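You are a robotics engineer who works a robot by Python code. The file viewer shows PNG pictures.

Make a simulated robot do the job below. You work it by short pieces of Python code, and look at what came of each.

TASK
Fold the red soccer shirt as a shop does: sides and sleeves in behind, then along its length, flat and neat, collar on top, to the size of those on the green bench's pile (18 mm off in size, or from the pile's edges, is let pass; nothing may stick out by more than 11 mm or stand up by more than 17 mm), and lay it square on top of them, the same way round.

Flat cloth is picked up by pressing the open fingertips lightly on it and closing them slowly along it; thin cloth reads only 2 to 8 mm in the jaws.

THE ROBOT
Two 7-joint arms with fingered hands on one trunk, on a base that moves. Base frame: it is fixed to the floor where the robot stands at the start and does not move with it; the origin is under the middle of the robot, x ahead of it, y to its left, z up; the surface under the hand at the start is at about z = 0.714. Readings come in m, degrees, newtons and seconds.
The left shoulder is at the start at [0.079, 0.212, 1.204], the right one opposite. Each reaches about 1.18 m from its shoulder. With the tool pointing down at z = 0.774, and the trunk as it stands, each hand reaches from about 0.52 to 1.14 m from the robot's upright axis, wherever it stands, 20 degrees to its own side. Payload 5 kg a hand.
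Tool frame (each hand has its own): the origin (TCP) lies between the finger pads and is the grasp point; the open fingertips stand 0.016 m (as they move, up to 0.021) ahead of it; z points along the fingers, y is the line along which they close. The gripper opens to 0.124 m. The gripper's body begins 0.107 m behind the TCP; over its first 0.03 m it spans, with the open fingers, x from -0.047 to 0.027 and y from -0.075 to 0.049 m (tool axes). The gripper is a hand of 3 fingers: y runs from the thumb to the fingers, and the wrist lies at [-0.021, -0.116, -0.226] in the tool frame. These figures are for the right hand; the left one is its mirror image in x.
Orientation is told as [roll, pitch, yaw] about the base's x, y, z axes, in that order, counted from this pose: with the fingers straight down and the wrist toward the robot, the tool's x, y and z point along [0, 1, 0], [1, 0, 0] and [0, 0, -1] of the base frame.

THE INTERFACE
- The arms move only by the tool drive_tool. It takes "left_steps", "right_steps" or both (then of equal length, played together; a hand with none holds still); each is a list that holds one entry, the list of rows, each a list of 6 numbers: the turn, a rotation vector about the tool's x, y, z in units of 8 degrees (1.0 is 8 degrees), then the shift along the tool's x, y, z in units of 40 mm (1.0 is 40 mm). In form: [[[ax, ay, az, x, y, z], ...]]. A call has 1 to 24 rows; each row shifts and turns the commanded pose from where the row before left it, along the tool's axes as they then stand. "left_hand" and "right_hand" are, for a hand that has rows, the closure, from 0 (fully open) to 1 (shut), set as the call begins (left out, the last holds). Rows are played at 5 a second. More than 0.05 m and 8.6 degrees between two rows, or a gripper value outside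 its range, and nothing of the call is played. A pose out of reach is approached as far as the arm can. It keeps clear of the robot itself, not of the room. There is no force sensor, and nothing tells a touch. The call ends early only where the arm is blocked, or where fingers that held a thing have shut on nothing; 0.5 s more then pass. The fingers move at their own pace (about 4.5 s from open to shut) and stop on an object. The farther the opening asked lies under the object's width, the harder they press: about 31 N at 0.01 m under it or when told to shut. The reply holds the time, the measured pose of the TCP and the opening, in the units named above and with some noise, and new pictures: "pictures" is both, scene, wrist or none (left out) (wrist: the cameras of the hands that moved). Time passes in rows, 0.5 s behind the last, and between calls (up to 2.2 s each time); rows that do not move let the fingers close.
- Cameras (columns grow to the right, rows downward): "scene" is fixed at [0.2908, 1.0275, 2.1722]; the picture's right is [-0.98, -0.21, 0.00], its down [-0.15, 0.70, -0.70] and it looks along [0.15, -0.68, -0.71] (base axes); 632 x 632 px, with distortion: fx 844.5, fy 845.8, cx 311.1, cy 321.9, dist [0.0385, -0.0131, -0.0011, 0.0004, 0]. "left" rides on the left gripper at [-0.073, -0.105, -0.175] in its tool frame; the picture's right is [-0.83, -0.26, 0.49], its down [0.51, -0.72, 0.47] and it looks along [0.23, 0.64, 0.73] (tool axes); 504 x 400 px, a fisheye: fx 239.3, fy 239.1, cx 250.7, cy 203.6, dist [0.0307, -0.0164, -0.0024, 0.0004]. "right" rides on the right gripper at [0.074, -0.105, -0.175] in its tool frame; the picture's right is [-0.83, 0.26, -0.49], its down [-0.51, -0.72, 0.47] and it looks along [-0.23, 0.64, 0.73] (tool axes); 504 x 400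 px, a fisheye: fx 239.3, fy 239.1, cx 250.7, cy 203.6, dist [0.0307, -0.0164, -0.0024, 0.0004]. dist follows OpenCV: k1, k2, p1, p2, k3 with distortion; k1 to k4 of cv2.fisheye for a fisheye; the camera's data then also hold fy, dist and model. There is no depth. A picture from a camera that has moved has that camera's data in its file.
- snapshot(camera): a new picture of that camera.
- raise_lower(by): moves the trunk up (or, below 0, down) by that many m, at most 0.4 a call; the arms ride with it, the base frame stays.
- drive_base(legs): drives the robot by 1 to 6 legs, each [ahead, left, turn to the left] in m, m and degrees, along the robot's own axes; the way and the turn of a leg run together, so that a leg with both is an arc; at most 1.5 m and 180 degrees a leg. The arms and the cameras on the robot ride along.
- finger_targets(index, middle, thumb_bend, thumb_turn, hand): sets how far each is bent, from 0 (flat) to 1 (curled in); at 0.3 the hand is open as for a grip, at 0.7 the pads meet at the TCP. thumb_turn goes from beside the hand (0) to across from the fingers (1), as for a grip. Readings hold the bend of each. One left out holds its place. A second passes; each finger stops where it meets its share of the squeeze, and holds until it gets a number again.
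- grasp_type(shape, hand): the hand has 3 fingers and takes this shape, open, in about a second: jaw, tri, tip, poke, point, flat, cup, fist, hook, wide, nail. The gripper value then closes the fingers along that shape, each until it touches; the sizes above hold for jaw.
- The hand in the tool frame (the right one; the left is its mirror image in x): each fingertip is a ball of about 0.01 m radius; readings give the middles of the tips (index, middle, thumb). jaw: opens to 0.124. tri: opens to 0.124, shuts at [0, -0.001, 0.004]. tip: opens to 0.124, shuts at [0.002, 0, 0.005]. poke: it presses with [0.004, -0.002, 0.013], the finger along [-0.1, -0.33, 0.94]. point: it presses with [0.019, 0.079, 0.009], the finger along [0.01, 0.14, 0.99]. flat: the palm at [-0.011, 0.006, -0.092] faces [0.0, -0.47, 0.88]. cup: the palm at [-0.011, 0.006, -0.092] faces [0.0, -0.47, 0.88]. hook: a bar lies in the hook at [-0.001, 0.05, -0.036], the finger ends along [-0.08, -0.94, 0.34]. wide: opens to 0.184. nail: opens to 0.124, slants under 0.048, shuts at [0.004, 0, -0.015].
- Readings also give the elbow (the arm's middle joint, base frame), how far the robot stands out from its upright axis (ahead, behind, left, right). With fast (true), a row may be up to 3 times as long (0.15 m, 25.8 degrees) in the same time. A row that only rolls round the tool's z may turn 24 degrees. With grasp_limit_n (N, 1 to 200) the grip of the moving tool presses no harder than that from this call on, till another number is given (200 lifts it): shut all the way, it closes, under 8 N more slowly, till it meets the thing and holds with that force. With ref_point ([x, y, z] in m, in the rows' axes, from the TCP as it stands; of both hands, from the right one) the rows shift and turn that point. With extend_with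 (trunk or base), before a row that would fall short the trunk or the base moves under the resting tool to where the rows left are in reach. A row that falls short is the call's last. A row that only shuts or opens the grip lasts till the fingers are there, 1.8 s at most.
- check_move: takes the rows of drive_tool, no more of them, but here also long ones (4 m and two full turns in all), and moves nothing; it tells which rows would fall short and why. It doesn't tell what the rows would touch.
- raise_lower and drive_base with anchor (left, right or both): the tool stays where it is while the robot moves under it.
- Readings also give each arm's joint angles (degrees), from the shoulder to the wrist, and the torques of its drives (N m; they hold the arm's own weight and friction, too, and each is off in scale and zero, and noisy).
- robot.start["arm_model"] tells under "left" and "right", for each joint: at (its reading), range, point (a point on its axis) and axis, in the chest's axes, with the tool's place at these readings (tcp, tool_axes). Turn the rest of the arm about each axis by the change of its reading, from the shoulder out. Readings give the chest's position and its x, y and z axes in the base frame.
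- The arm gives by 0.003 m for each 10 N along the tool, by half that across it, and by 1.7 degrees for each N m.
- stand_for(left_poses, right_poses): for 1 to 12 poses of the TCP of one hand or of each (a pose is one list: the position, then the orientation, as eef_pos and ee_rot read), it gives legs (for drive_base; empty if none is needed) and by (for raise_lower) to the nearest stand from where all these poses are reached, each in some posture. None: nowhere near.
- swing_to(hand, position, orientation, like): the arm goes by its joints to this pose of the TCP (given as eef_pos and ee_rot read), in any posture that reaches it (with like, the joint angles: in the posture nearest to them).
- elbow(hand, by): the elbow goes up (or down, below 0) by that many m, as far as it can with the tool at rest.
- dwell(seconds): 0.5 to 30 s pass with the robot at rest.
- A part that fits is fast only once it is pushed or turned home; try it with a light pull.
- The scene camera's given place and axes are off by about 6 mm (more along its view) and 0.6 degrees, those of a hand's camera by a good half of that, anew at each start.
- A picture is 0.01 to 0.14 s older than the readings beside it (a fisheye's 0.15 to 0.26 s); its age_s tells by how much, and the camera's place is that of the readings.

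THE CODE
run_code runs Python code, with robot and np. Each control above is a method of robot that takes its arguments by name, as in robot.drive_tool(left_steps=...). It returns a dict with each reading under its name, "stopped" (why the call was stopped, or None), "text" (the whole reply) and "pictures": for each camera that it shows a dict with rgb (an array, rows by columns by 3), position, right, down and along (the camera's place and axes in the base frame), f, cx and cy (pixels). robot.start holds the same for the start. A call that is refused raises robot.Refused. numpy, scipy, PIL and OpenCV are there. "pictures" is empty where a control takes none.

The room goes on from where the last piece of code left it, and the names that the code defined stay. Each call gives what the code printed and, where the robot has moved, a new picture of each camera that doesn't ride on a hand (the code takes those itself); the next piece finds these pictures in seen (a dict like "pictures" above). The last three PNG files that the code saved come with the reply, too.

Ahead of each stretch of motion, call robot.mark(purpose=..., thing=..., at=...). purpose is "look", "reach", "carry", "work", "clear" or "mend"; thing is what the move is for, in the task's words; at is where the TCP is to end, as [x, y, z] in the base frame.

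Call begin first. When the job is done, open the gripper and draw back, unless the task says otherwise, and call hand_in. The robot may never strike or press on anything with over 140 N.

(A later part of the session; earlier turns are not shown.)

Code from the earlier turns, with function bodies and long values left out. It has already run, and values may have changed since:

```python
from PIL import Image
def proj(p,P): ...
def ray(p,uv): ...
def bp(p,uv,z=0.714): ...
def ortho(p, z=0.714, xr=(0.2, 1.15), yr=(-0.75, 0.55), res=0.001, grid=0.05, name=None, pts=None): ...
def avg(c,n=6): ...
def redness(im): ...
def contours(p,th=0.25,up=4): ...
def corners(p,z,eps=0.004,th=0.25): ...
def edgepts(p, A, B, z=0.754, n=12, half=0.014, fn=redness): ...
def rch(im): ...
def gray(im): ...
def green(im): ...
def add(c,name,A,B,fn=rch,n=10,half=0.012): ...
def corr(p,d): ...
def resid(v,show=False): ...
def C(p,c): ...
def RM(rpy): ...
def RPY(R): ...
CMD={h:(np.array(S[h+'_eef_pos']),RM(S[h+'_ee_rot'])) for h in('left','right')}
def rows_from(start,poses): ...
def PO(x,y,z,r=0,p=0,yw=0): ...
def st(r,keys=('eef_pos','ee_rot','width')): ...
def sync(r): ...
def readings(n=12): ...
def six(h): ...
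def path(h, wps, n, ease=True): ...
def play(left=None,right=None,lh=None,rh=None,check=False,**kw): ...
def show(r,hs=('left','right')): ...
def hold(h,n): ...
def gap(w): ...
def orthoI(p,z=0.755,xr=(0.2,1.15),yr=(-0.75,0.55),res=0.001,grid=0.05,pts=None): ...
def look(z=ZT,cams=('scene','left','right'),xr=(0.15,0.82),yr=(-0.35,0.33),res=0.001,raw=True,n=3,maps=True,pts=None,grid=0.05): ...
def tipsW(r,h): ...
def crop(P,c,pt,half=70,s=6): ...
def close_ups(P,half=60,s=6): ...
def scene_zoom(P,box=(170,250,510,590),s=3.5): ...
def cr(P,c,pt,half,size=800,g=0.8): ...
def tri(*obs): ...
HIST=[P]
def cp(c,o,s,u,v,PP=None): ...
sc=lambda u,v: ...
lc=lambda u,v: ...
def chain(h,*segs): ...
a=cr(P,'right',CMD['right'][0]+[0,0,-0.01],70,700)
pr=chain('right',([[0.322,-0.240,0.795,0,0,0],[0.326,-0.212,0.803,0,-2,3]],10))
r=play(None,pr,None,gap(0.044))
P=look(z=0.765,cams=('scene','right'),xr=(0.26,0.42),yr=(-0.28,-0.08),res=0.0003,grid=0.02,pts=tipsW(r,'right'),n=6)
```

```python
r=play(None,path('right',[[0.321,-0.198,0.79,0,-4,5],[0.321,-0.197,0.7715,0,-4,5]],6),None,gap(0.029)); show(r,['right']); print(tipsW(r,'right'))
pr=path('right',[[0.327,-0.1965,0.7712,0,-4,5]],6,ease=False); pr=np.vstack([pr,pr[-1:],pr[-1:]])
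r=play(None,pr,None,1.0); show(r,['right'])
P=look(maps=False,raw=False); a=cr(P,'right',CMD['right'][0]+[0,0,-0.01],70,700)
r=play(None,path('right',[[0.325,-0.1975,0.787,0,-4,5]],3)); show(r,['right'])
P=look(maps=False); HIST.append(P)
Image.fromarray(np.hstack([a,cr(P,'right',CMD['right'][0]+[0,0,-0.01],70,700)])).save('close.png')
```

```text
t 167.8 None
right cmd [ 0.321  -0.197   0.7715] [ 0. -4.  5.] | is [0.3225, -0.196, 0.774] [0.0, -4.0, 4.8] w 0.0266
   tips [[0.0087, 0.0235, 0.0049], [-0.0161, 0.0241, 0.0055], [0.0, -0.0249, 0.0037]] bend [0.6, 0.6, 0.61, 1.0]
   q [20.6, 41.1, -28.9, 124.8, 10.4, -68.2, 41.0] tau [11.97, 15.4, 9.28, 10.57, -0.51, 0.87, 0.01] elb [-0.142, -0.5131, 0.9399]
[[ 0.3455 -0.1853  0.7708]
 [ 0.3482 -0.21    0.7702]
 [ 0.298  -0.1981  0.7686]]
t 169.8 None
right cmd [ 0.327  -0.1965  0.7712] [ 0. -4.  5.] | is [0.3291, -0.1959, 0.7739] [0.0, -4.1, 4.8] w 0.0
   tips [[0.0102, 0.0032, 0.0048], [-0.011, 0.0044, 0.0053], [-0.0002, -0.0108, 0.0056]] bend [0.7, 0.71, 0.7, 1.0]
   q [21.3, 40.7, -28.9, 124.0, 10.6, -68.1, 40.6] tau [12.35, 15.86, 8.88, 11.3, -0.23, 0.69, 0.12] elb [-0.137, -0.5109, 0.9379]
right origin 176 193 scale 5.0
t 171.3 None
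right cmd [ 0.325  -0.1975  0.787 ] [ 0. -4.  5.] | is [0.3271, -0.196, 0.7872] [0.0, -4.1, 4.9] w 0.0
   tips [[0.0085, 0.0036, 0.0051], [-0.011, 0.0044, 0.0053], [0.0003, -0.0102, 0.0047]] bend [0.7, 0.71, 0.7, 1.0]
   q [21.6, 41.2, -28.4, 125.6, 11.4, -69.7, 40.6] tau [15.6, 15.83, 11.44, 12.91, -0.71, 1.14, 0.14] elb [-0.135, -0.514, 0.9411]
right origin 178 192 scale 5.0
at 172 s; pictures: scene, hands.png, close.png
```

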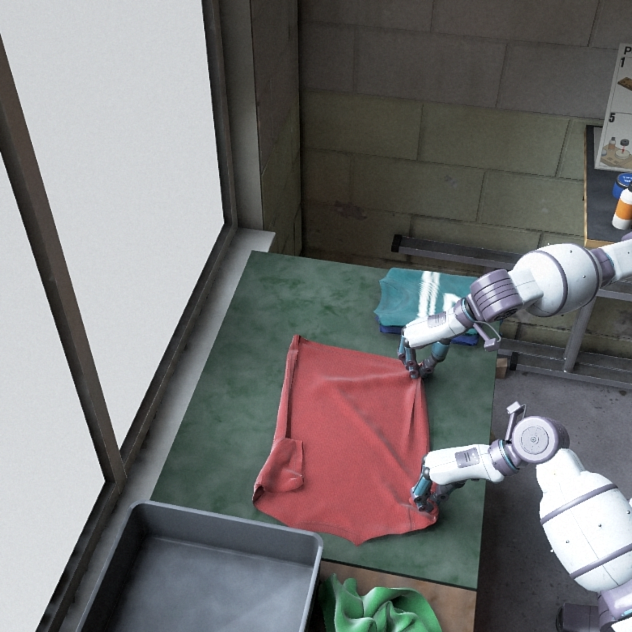

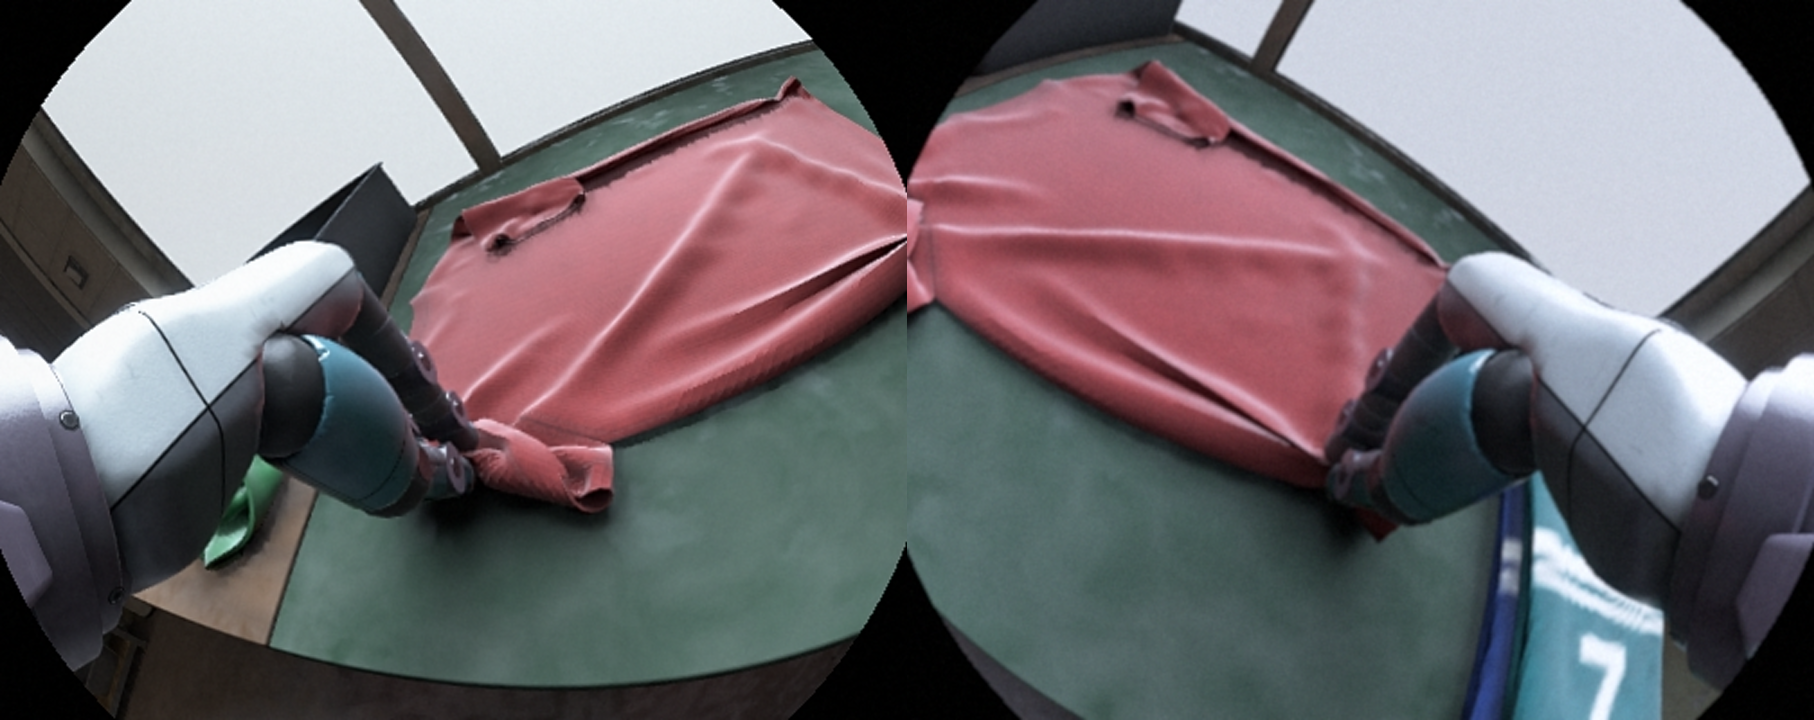

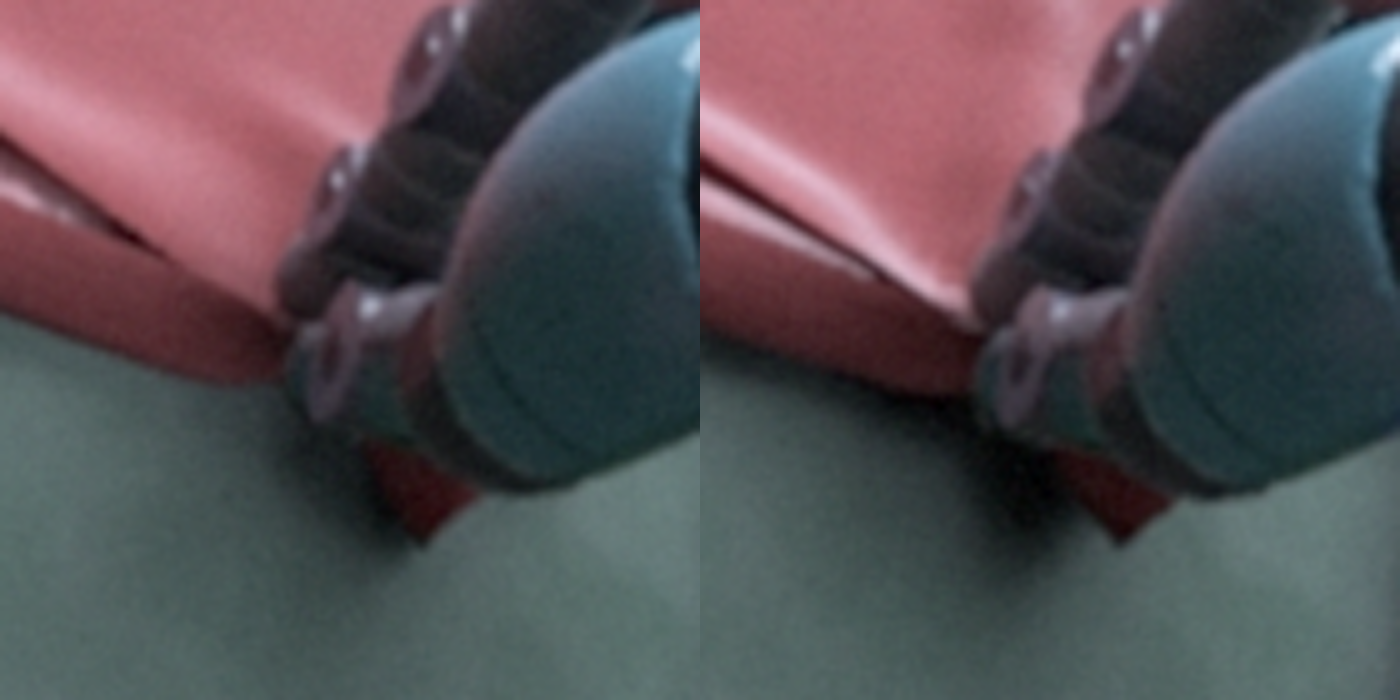

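```python
robot.mark(purpose='mend',thing='red soccer shirt, draw the near side out square',at=[0.295,-0.22,0.78])
pl=path('left',[[0.256,0.094,0.789,0,-12,12]],10); pr=path('right',[[0.294,-0.219,0.781,0,-6,3]],10)
play(pl,pr,check=True)
r=play(pl,pr); show(r)
P=look(z=0.76,xr=(0.2,0.7),yr=(-0.3,0.28),res=0.001,pts=tipsW(r,'right')); HIST.append(P); scene_zoom(P,(200,320,480,560),4)
```

```text
left_steps max step 0.003 0.9
right_steps max step 0.005 0.4
['every row is in reach']
t 174.3 None
left cmd [0.256 0.094 0.789] [  0. -12.  12.] | is [0.2561, 0.0944, 0.7908] [0.2, -11.8, 11.9] w 0.0
   tips [[-0.009, 0.0044, 0.006], [0.0163, 0.0032, 0.0037], [0.0005, -0.0113, 0.0042]] bend [0.68, 0.71, 0.7, 1.0]
   q [17.9, 29.3, -43.3, 131.7, -23.2, -85.5, 60.7] tau [7.99, 8.29, 6.16, 11.2, -1.04, 0.81, 0.51] elb [-0.1638, 0.4239, 0.8821]
right cmd [ 0.294 -0.219  0.781] [ 0. -6.  3.] | is [0.2965, -0.2184, 0.7814] [-0.1, -6.3, 3.0] w 0.0
   tips [[0.0085, 0.0036, 0.0051], [-0.0106, 0.004, 0.0059], [-0.0002, -0.0102, 0.0048]] bend [0.7, 0.71, 0.7, 1.0]
   q [14.4, 43.7, -25.5, 128.6, 7.2, -65.9, 43.9] tau [12.11, 17.9, 10.92, 12.66, -0.75, 1.11, 0.04] elb [-0.1788, -0.531, 0.9541]
at 175 s; pictures: scene, maps.png, hands.png, zoom.png
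```

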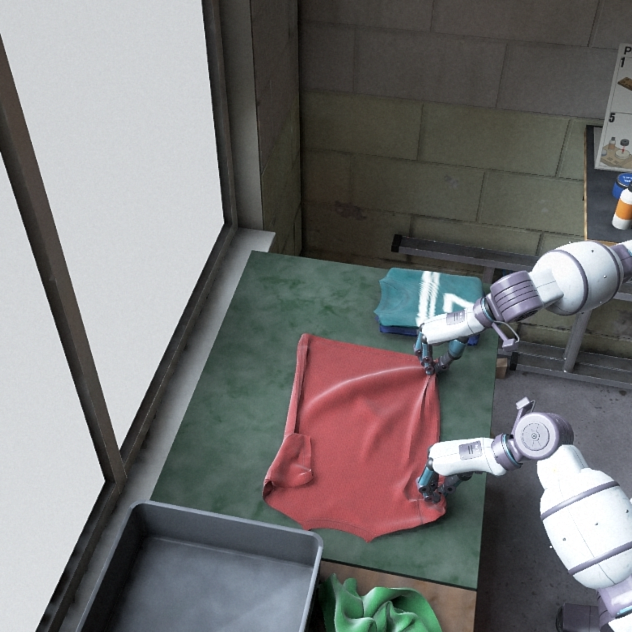

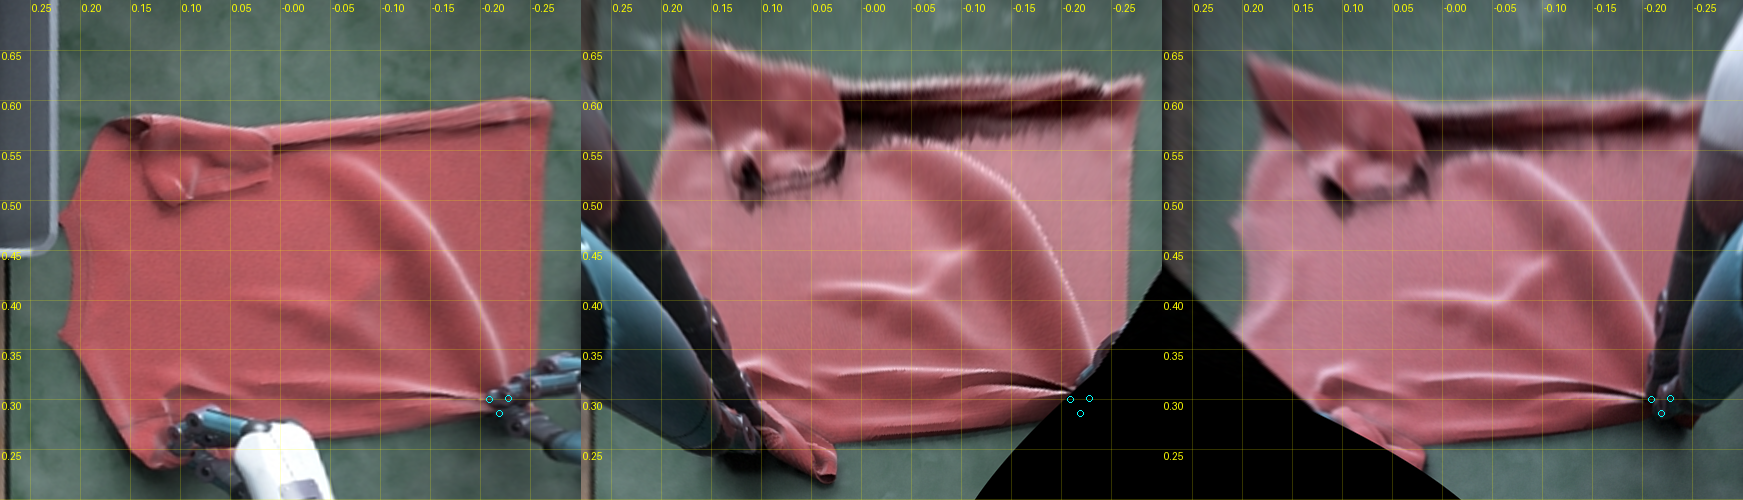

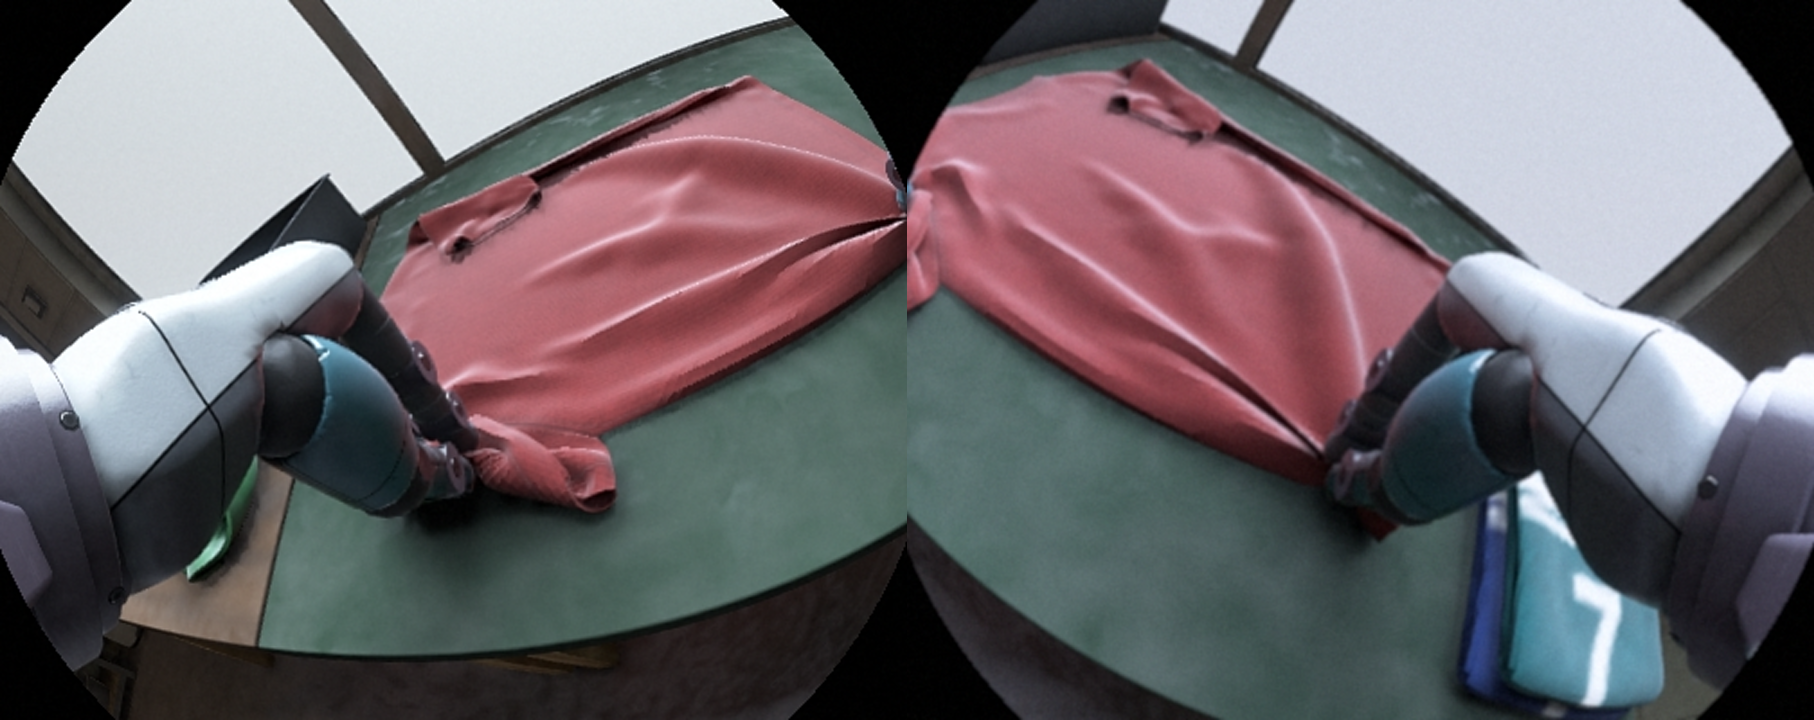

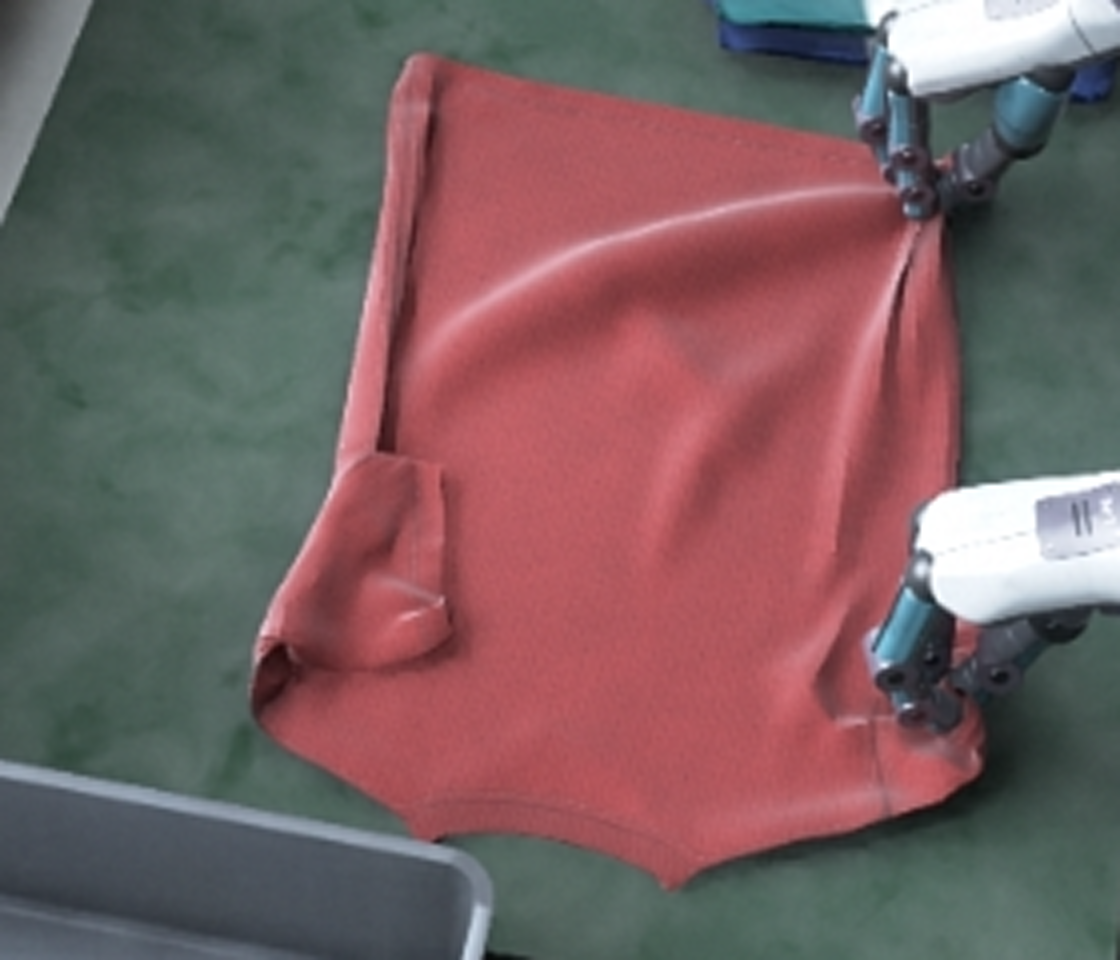

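```python
robot.mark(purpose='work',thing='red soccer shirt, fold the near side and sleeve in',at=[0.394,0.097,0.792])
pl=path('left',[[0.280,0.095,0.822,0,-8,14],[0.325,0.096,0.843,0,-2,16],[0.370,0.097,0.826,0,4,18],[0.394,0.098,0.796,0,6,20]],20)
pr=path('right',[[0.310,-0.220,0.803,0,4,3],[0.345,-0.221,0.817,0,18,3],[0.376,-0.222,0.808,0,32,3],[0.394,-0.223,0.791,0,40,3]],20)
play(pl,pr,check=True)
r=play(pl,pr); show(r)
P=look(z=0.765,xr=(0.25,0.65),yr=(-0.3,0.28),res=0.001); HIST.append(P); scene_zoom(P,(220,320,460,560),4.5)
```

```text
left_steps max step 0.012 1.6
right_steps max step 0.008 2.9
['every row is in reach']
t 179.4 None
left cmd [0.394 0.098 0.796] [ 0.  6. 20.] | is [0.3946, 0.0988, 0.7963] [0.0, 5.9, 20.0] w 0.0
   tips [[-0.009, 0.0044, 0.006], [0.0163, 0.0032, 0.0037], [0.0005, -0.0113, 0.0042]] bend [0.69, 0.71, 0.7, 1.0]
   q [35.2, 18.3, -32.0, 113.2, -0.9, -97.4, 52.7] tau [18.46, 2.48, 7.23, 10.55, -0.72, 0.71, 0.26] elb [-0.025, 0.3439, 0.8769]
right cmd [ 0.394 -0.223  0.791] [ 0. 40.  3.] | is [0.3958, -0.2216, 0.7907] [-0.2, 39.9, 2.9] w 0.0
   tips [[0.0085, 0.0036, 0.0051], [-0.0106, 0.004, 0.0059], [-0.0002, -0.0102, 0.0048]] bend [0.7, 0.71, 0.7, 1.0]
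   q [50.5, 30.6, -33.0, 92.6, 42.7, -105.6, 27.5] tau [33.05, 11.52, 12.66, 11.74, -0.13, 0.32, 0.0] elb [0.0629, -0.439, 0.965]
at 179 s; pictures: scene, maps.png, hands.png, zoom.png
```

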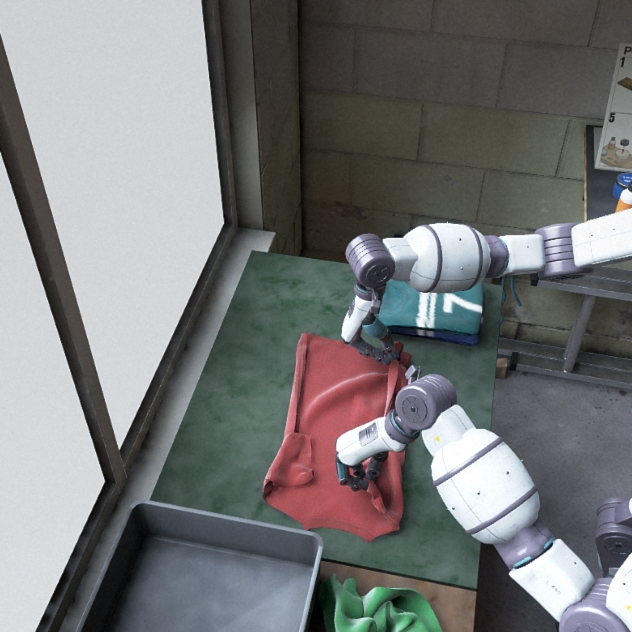

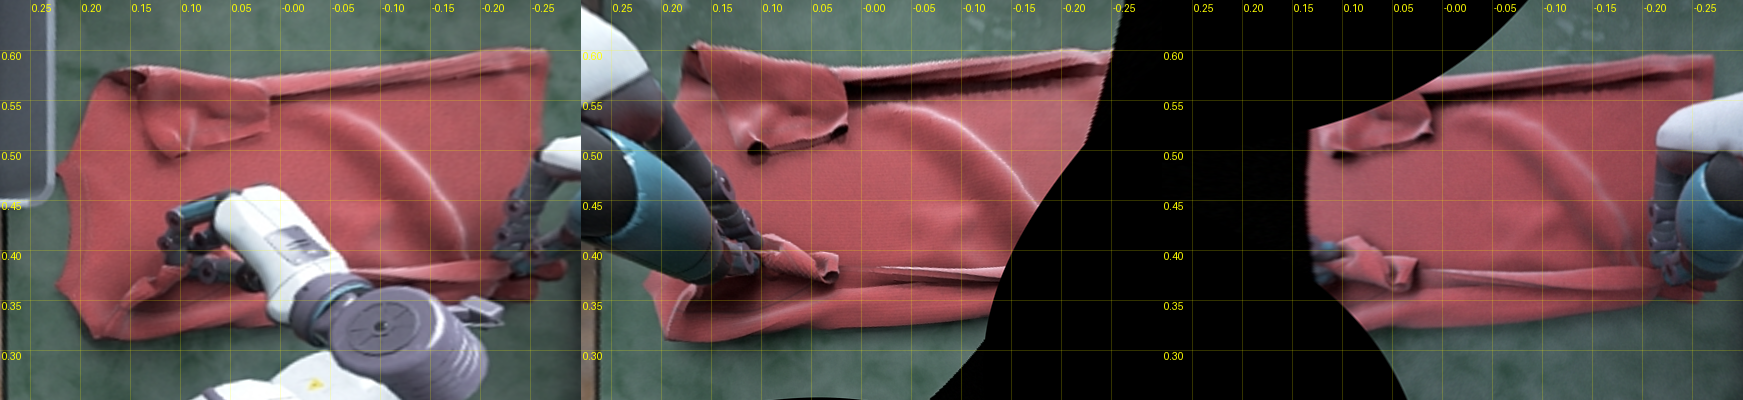

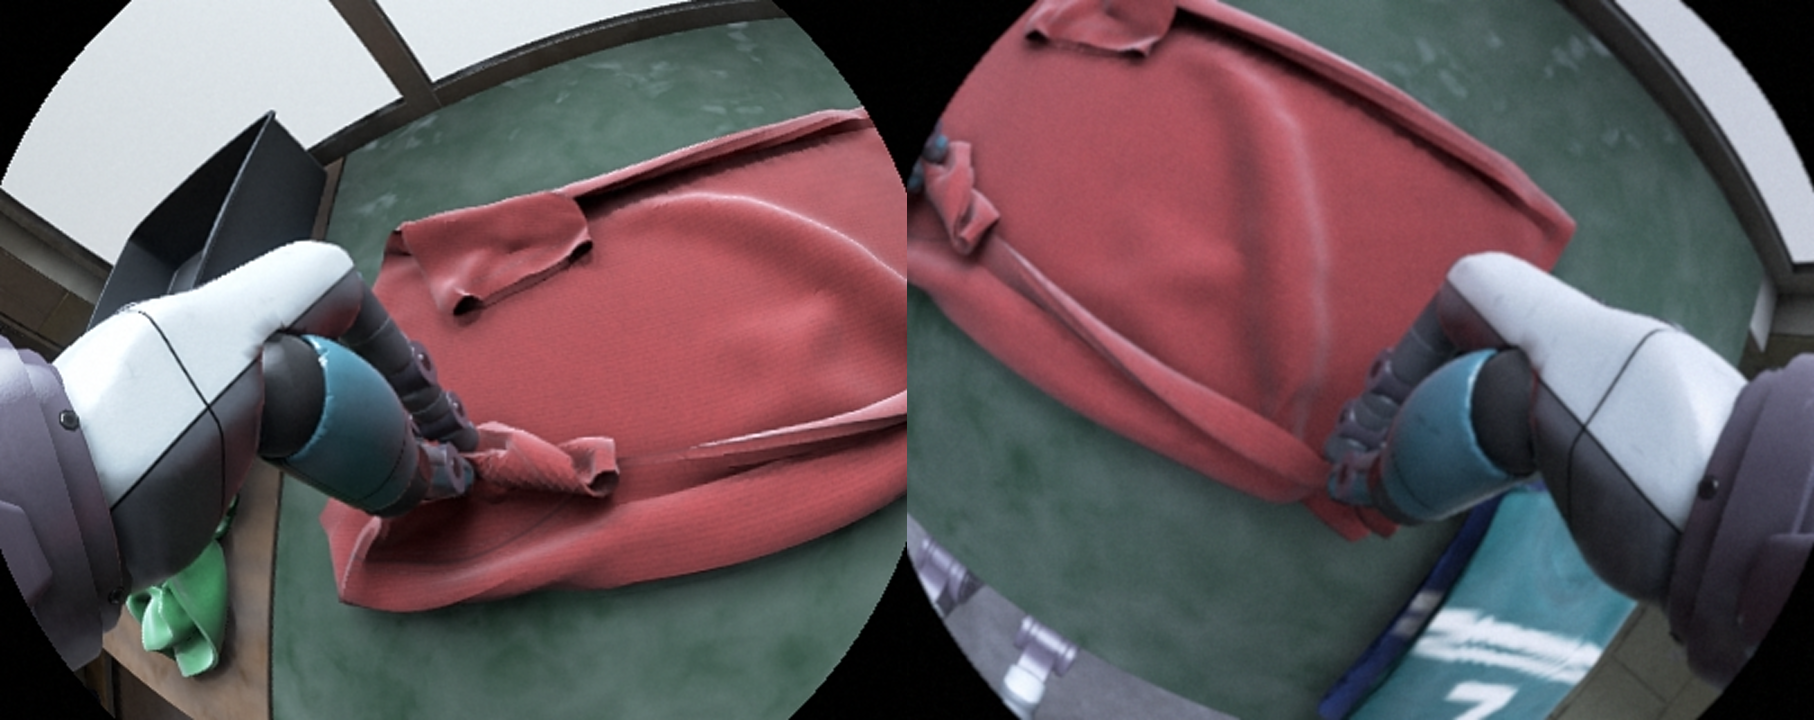

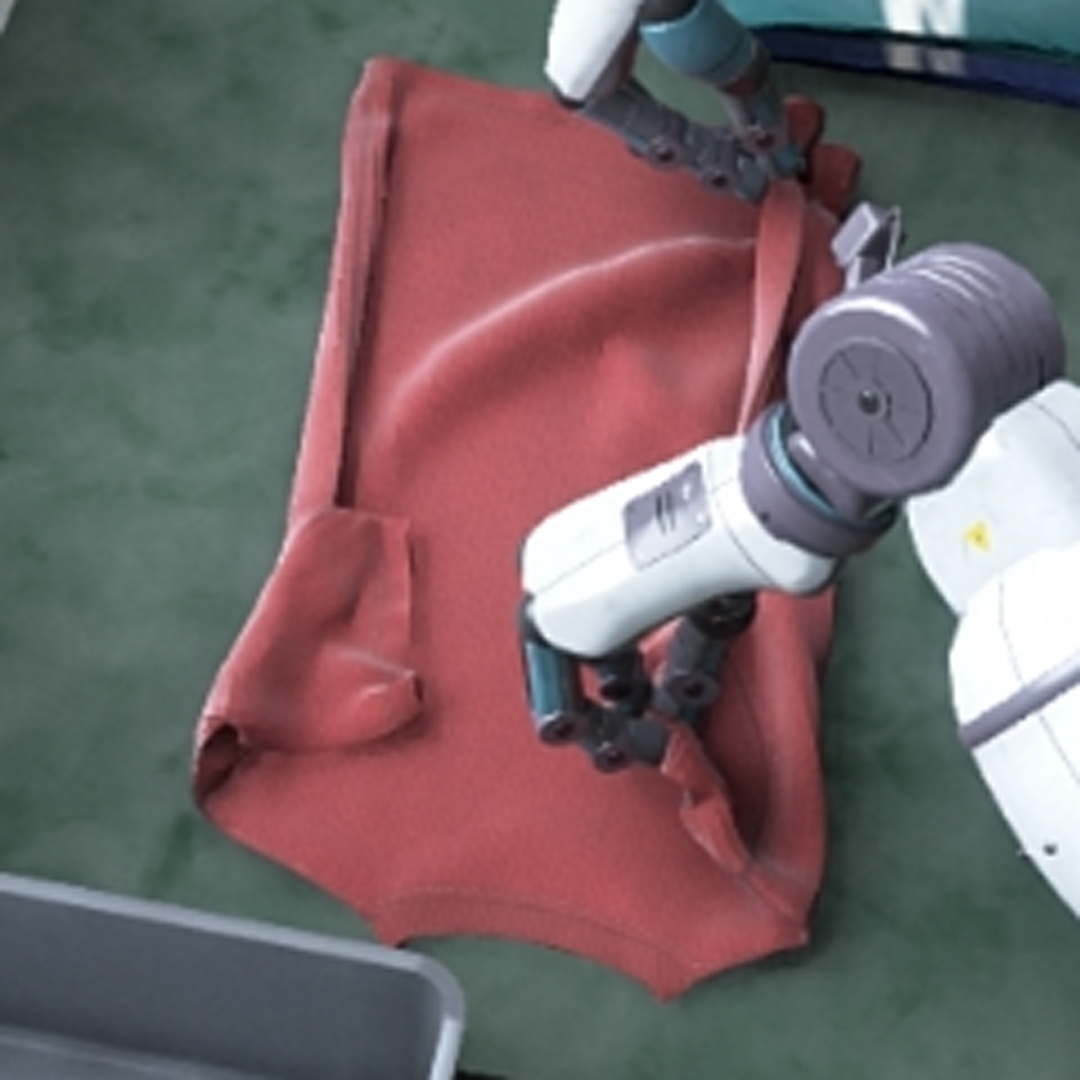

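```python
pl=path('left',[[0.412,0.100,0.795,0,6,20],[0.424,0.101,0.787,0,4,20]],7)
pr=path('right',[[0.410,-0.226,0.789,0,44,3]],7)
r=play(pl,pr); show(r)
P=look(z=0.772,cams=('left','right'),xr=(0.28,0.5),yr=(-0.29,0.24),res=0.00055,grid=0.02,n=6); HIST.append(P)
Image.fromarray(np.hstack([cr(P,'left',[0.41,0.08,0.78],70,700),cr(P,'scene',[0.40,0.11,0.78],45,700)])).save('close.png')
```

```text
t 181.2 None
left cmd [0.424 0.101 0.787] [-0.  4. 20.] | is [0.4248, 0.1019, 0.7884] [-0.2, 4.0, 19.9] w 0.0
   tips [[-0.009, 0.0044, 0.006], [0.0163, 0.0032, 0.0037], [0.0005, -0.0113, 0.0042]] bend [0.69, 0.71, 0.7, 1.0]
   q [36.7, 17.8, -32.0, 109.3, -1.8, -93.6, 52.3] tau [20.1, 4.72, 7.3, 11.0, -0.8, 0.94, 0.39] elb [-0.013, 0.34, 0.8799]
right cmd [ 0.41  -0.226  0.789] [ 0. 44.  3.] | is [0.4123, -0.2247, 0.7897] [0.1, 44.0, 3.0] w 0.0
   tips [[0.0085, 0.0036, 0.0051], [-0.0106, 0.004, 0.0059], [-0.0002, -0.0102, 0.0048]] bend [0.7, 0.71, 0.7, 1.0]
   q [53.7, 28.6, -33.8, 86.1, 44.0, -107.5, 25.3] tau [34.62, 10.19, 12.13, 10.84, 0.02, 0.03, -0.05] elb [0.0871, -0.4241, 0.973]
left origin 208 194 scale 5.0
scene origin 315 437 scale 7.777777777777778
at 182 s; pictures: scene, maps.png, hands.png, close.png
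```

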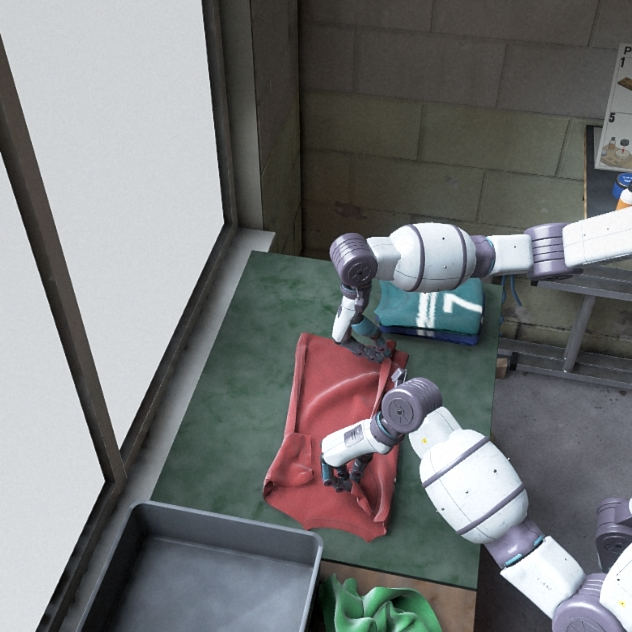

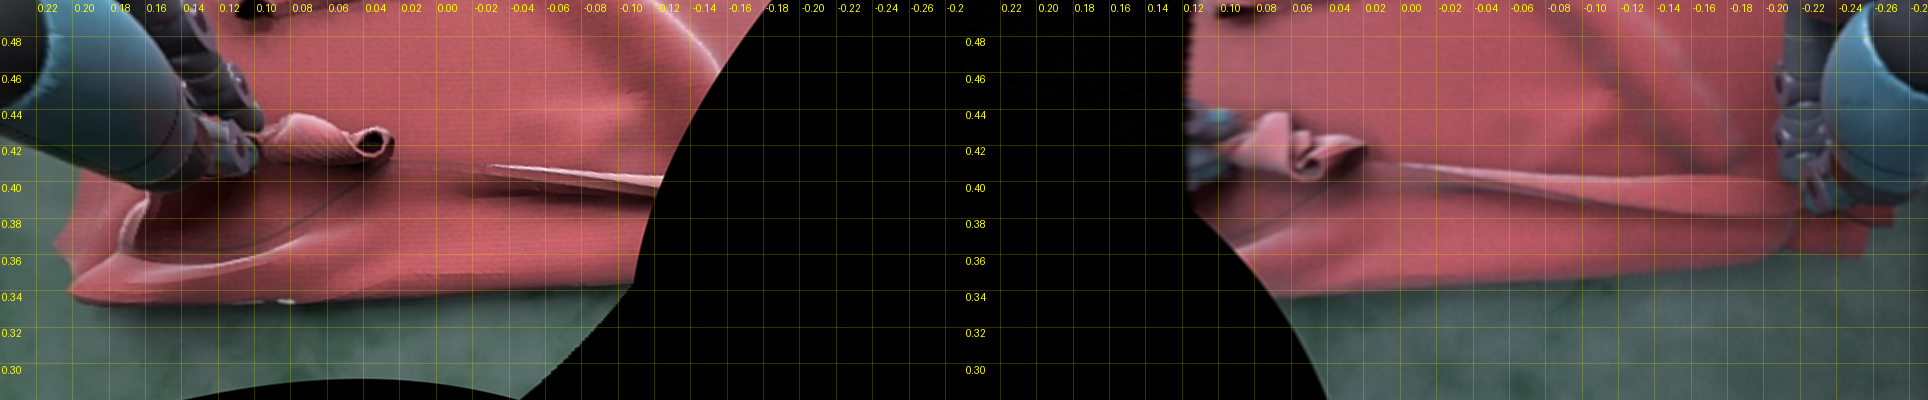

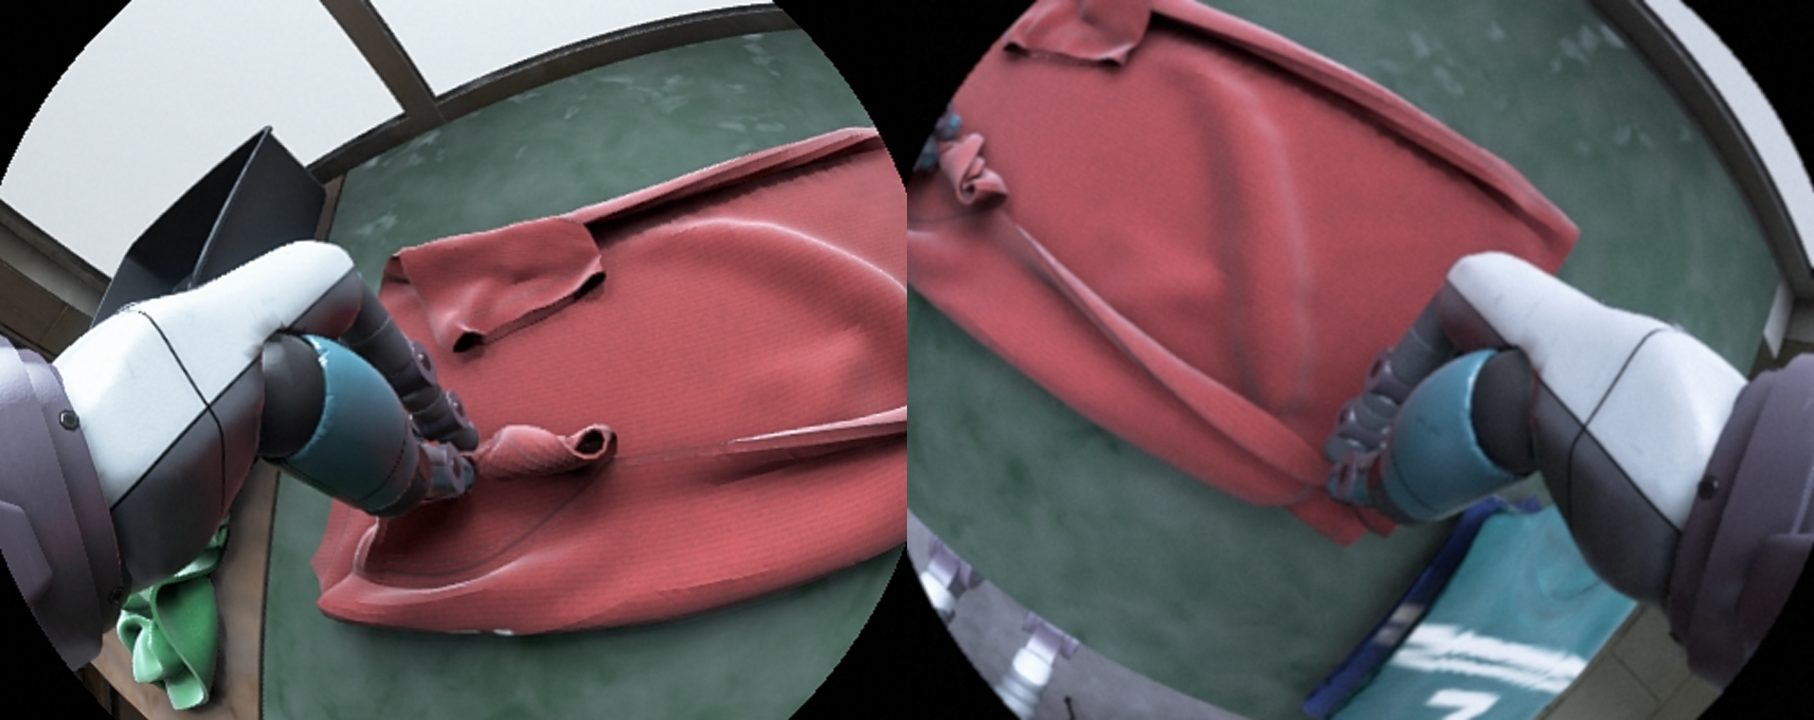

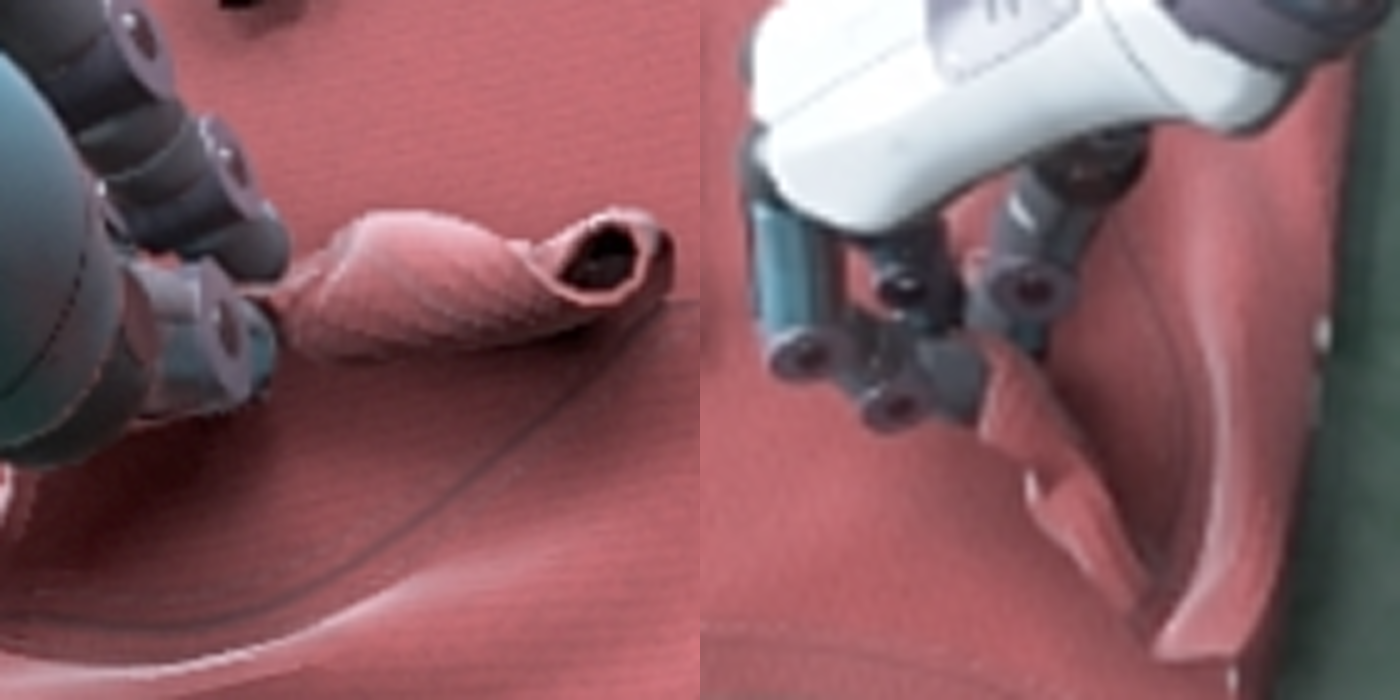

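```python
r=play(path('left',[[0.421,0.100,0.779,0,0,15]],3),path('right',[[0.408,-0.228,0.789,0,44,3]],3))
robot.mark(purpose='work',thing='red soccer shirt, smooth the near sleeve and let go',at=[0.45,0.107,0.779])
pl=np.vstack([hold('left',4),path('left',[[0.449,0.106,0.7785,0,0,12]],12,ease=False)])
pr=np.vstack([hold('right',3),path('right',[[0.422,-0.228,0.803,0,38,3]],13,ease=False)])
r=play(pl,pr,gap(0.06),gap(0.045)); show(r)
P=look(z=0.772,cams=('left','right'),xr=(0.28,0.55),yr=(-0.29,0.24),res=0.00055,grid=0.02,n=6); HIST.append(P); scene_zoom(P,(220,320,460,560),4.5)
```

```text
t 187.3 None
left cmd [0.449  0.106  0.7785] [ 0.  0. 12.] | is [0.4493, 0.1061, 0.7807] [0.0, 0.1, 11.9] w 0.0598
   tips [[-0.0083, 0.0394, 0.0051], [0.0163, 0.0408, 0.0052], [-0.0003, -0.0408, 0.0026]] bend [0.51, 0.51, 0.5, 1.0]
   q [37.4, 20.3, -33.1, 107.3, 0.1, -85.0, 47.3] tau [20.64, 6.12, 8.87, 11.4, -0.86, 1.29, 0.45] elb [-0.0101, 0.3589, 0.8869]
right cmd [ 0.422 -0.228  0.803] [-0. 38.  3.] | is [0.4234, -0.2282, 0.8025] [-0.1, 38.0, 2.8] w 0.0467
   tips [[0.0078, 0.0322, 0.0046], [-0.0165, 0.0321, 0.0056], [0.001, -0.034, 0.0033]] bend [0.56, 0.55, 0.55, 1.0]
   q [52.8, 30.1, -32.7, 90.1, 42.2, -104.5, 26.0] tau [35.04, 10.27, 12.44, 11.29, -0.03, 0.23, 0.0] elb [0.078, -0.435, 0.974]
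at 187 s; pictures: scene, maps.png, hands.png, zoom.png
```

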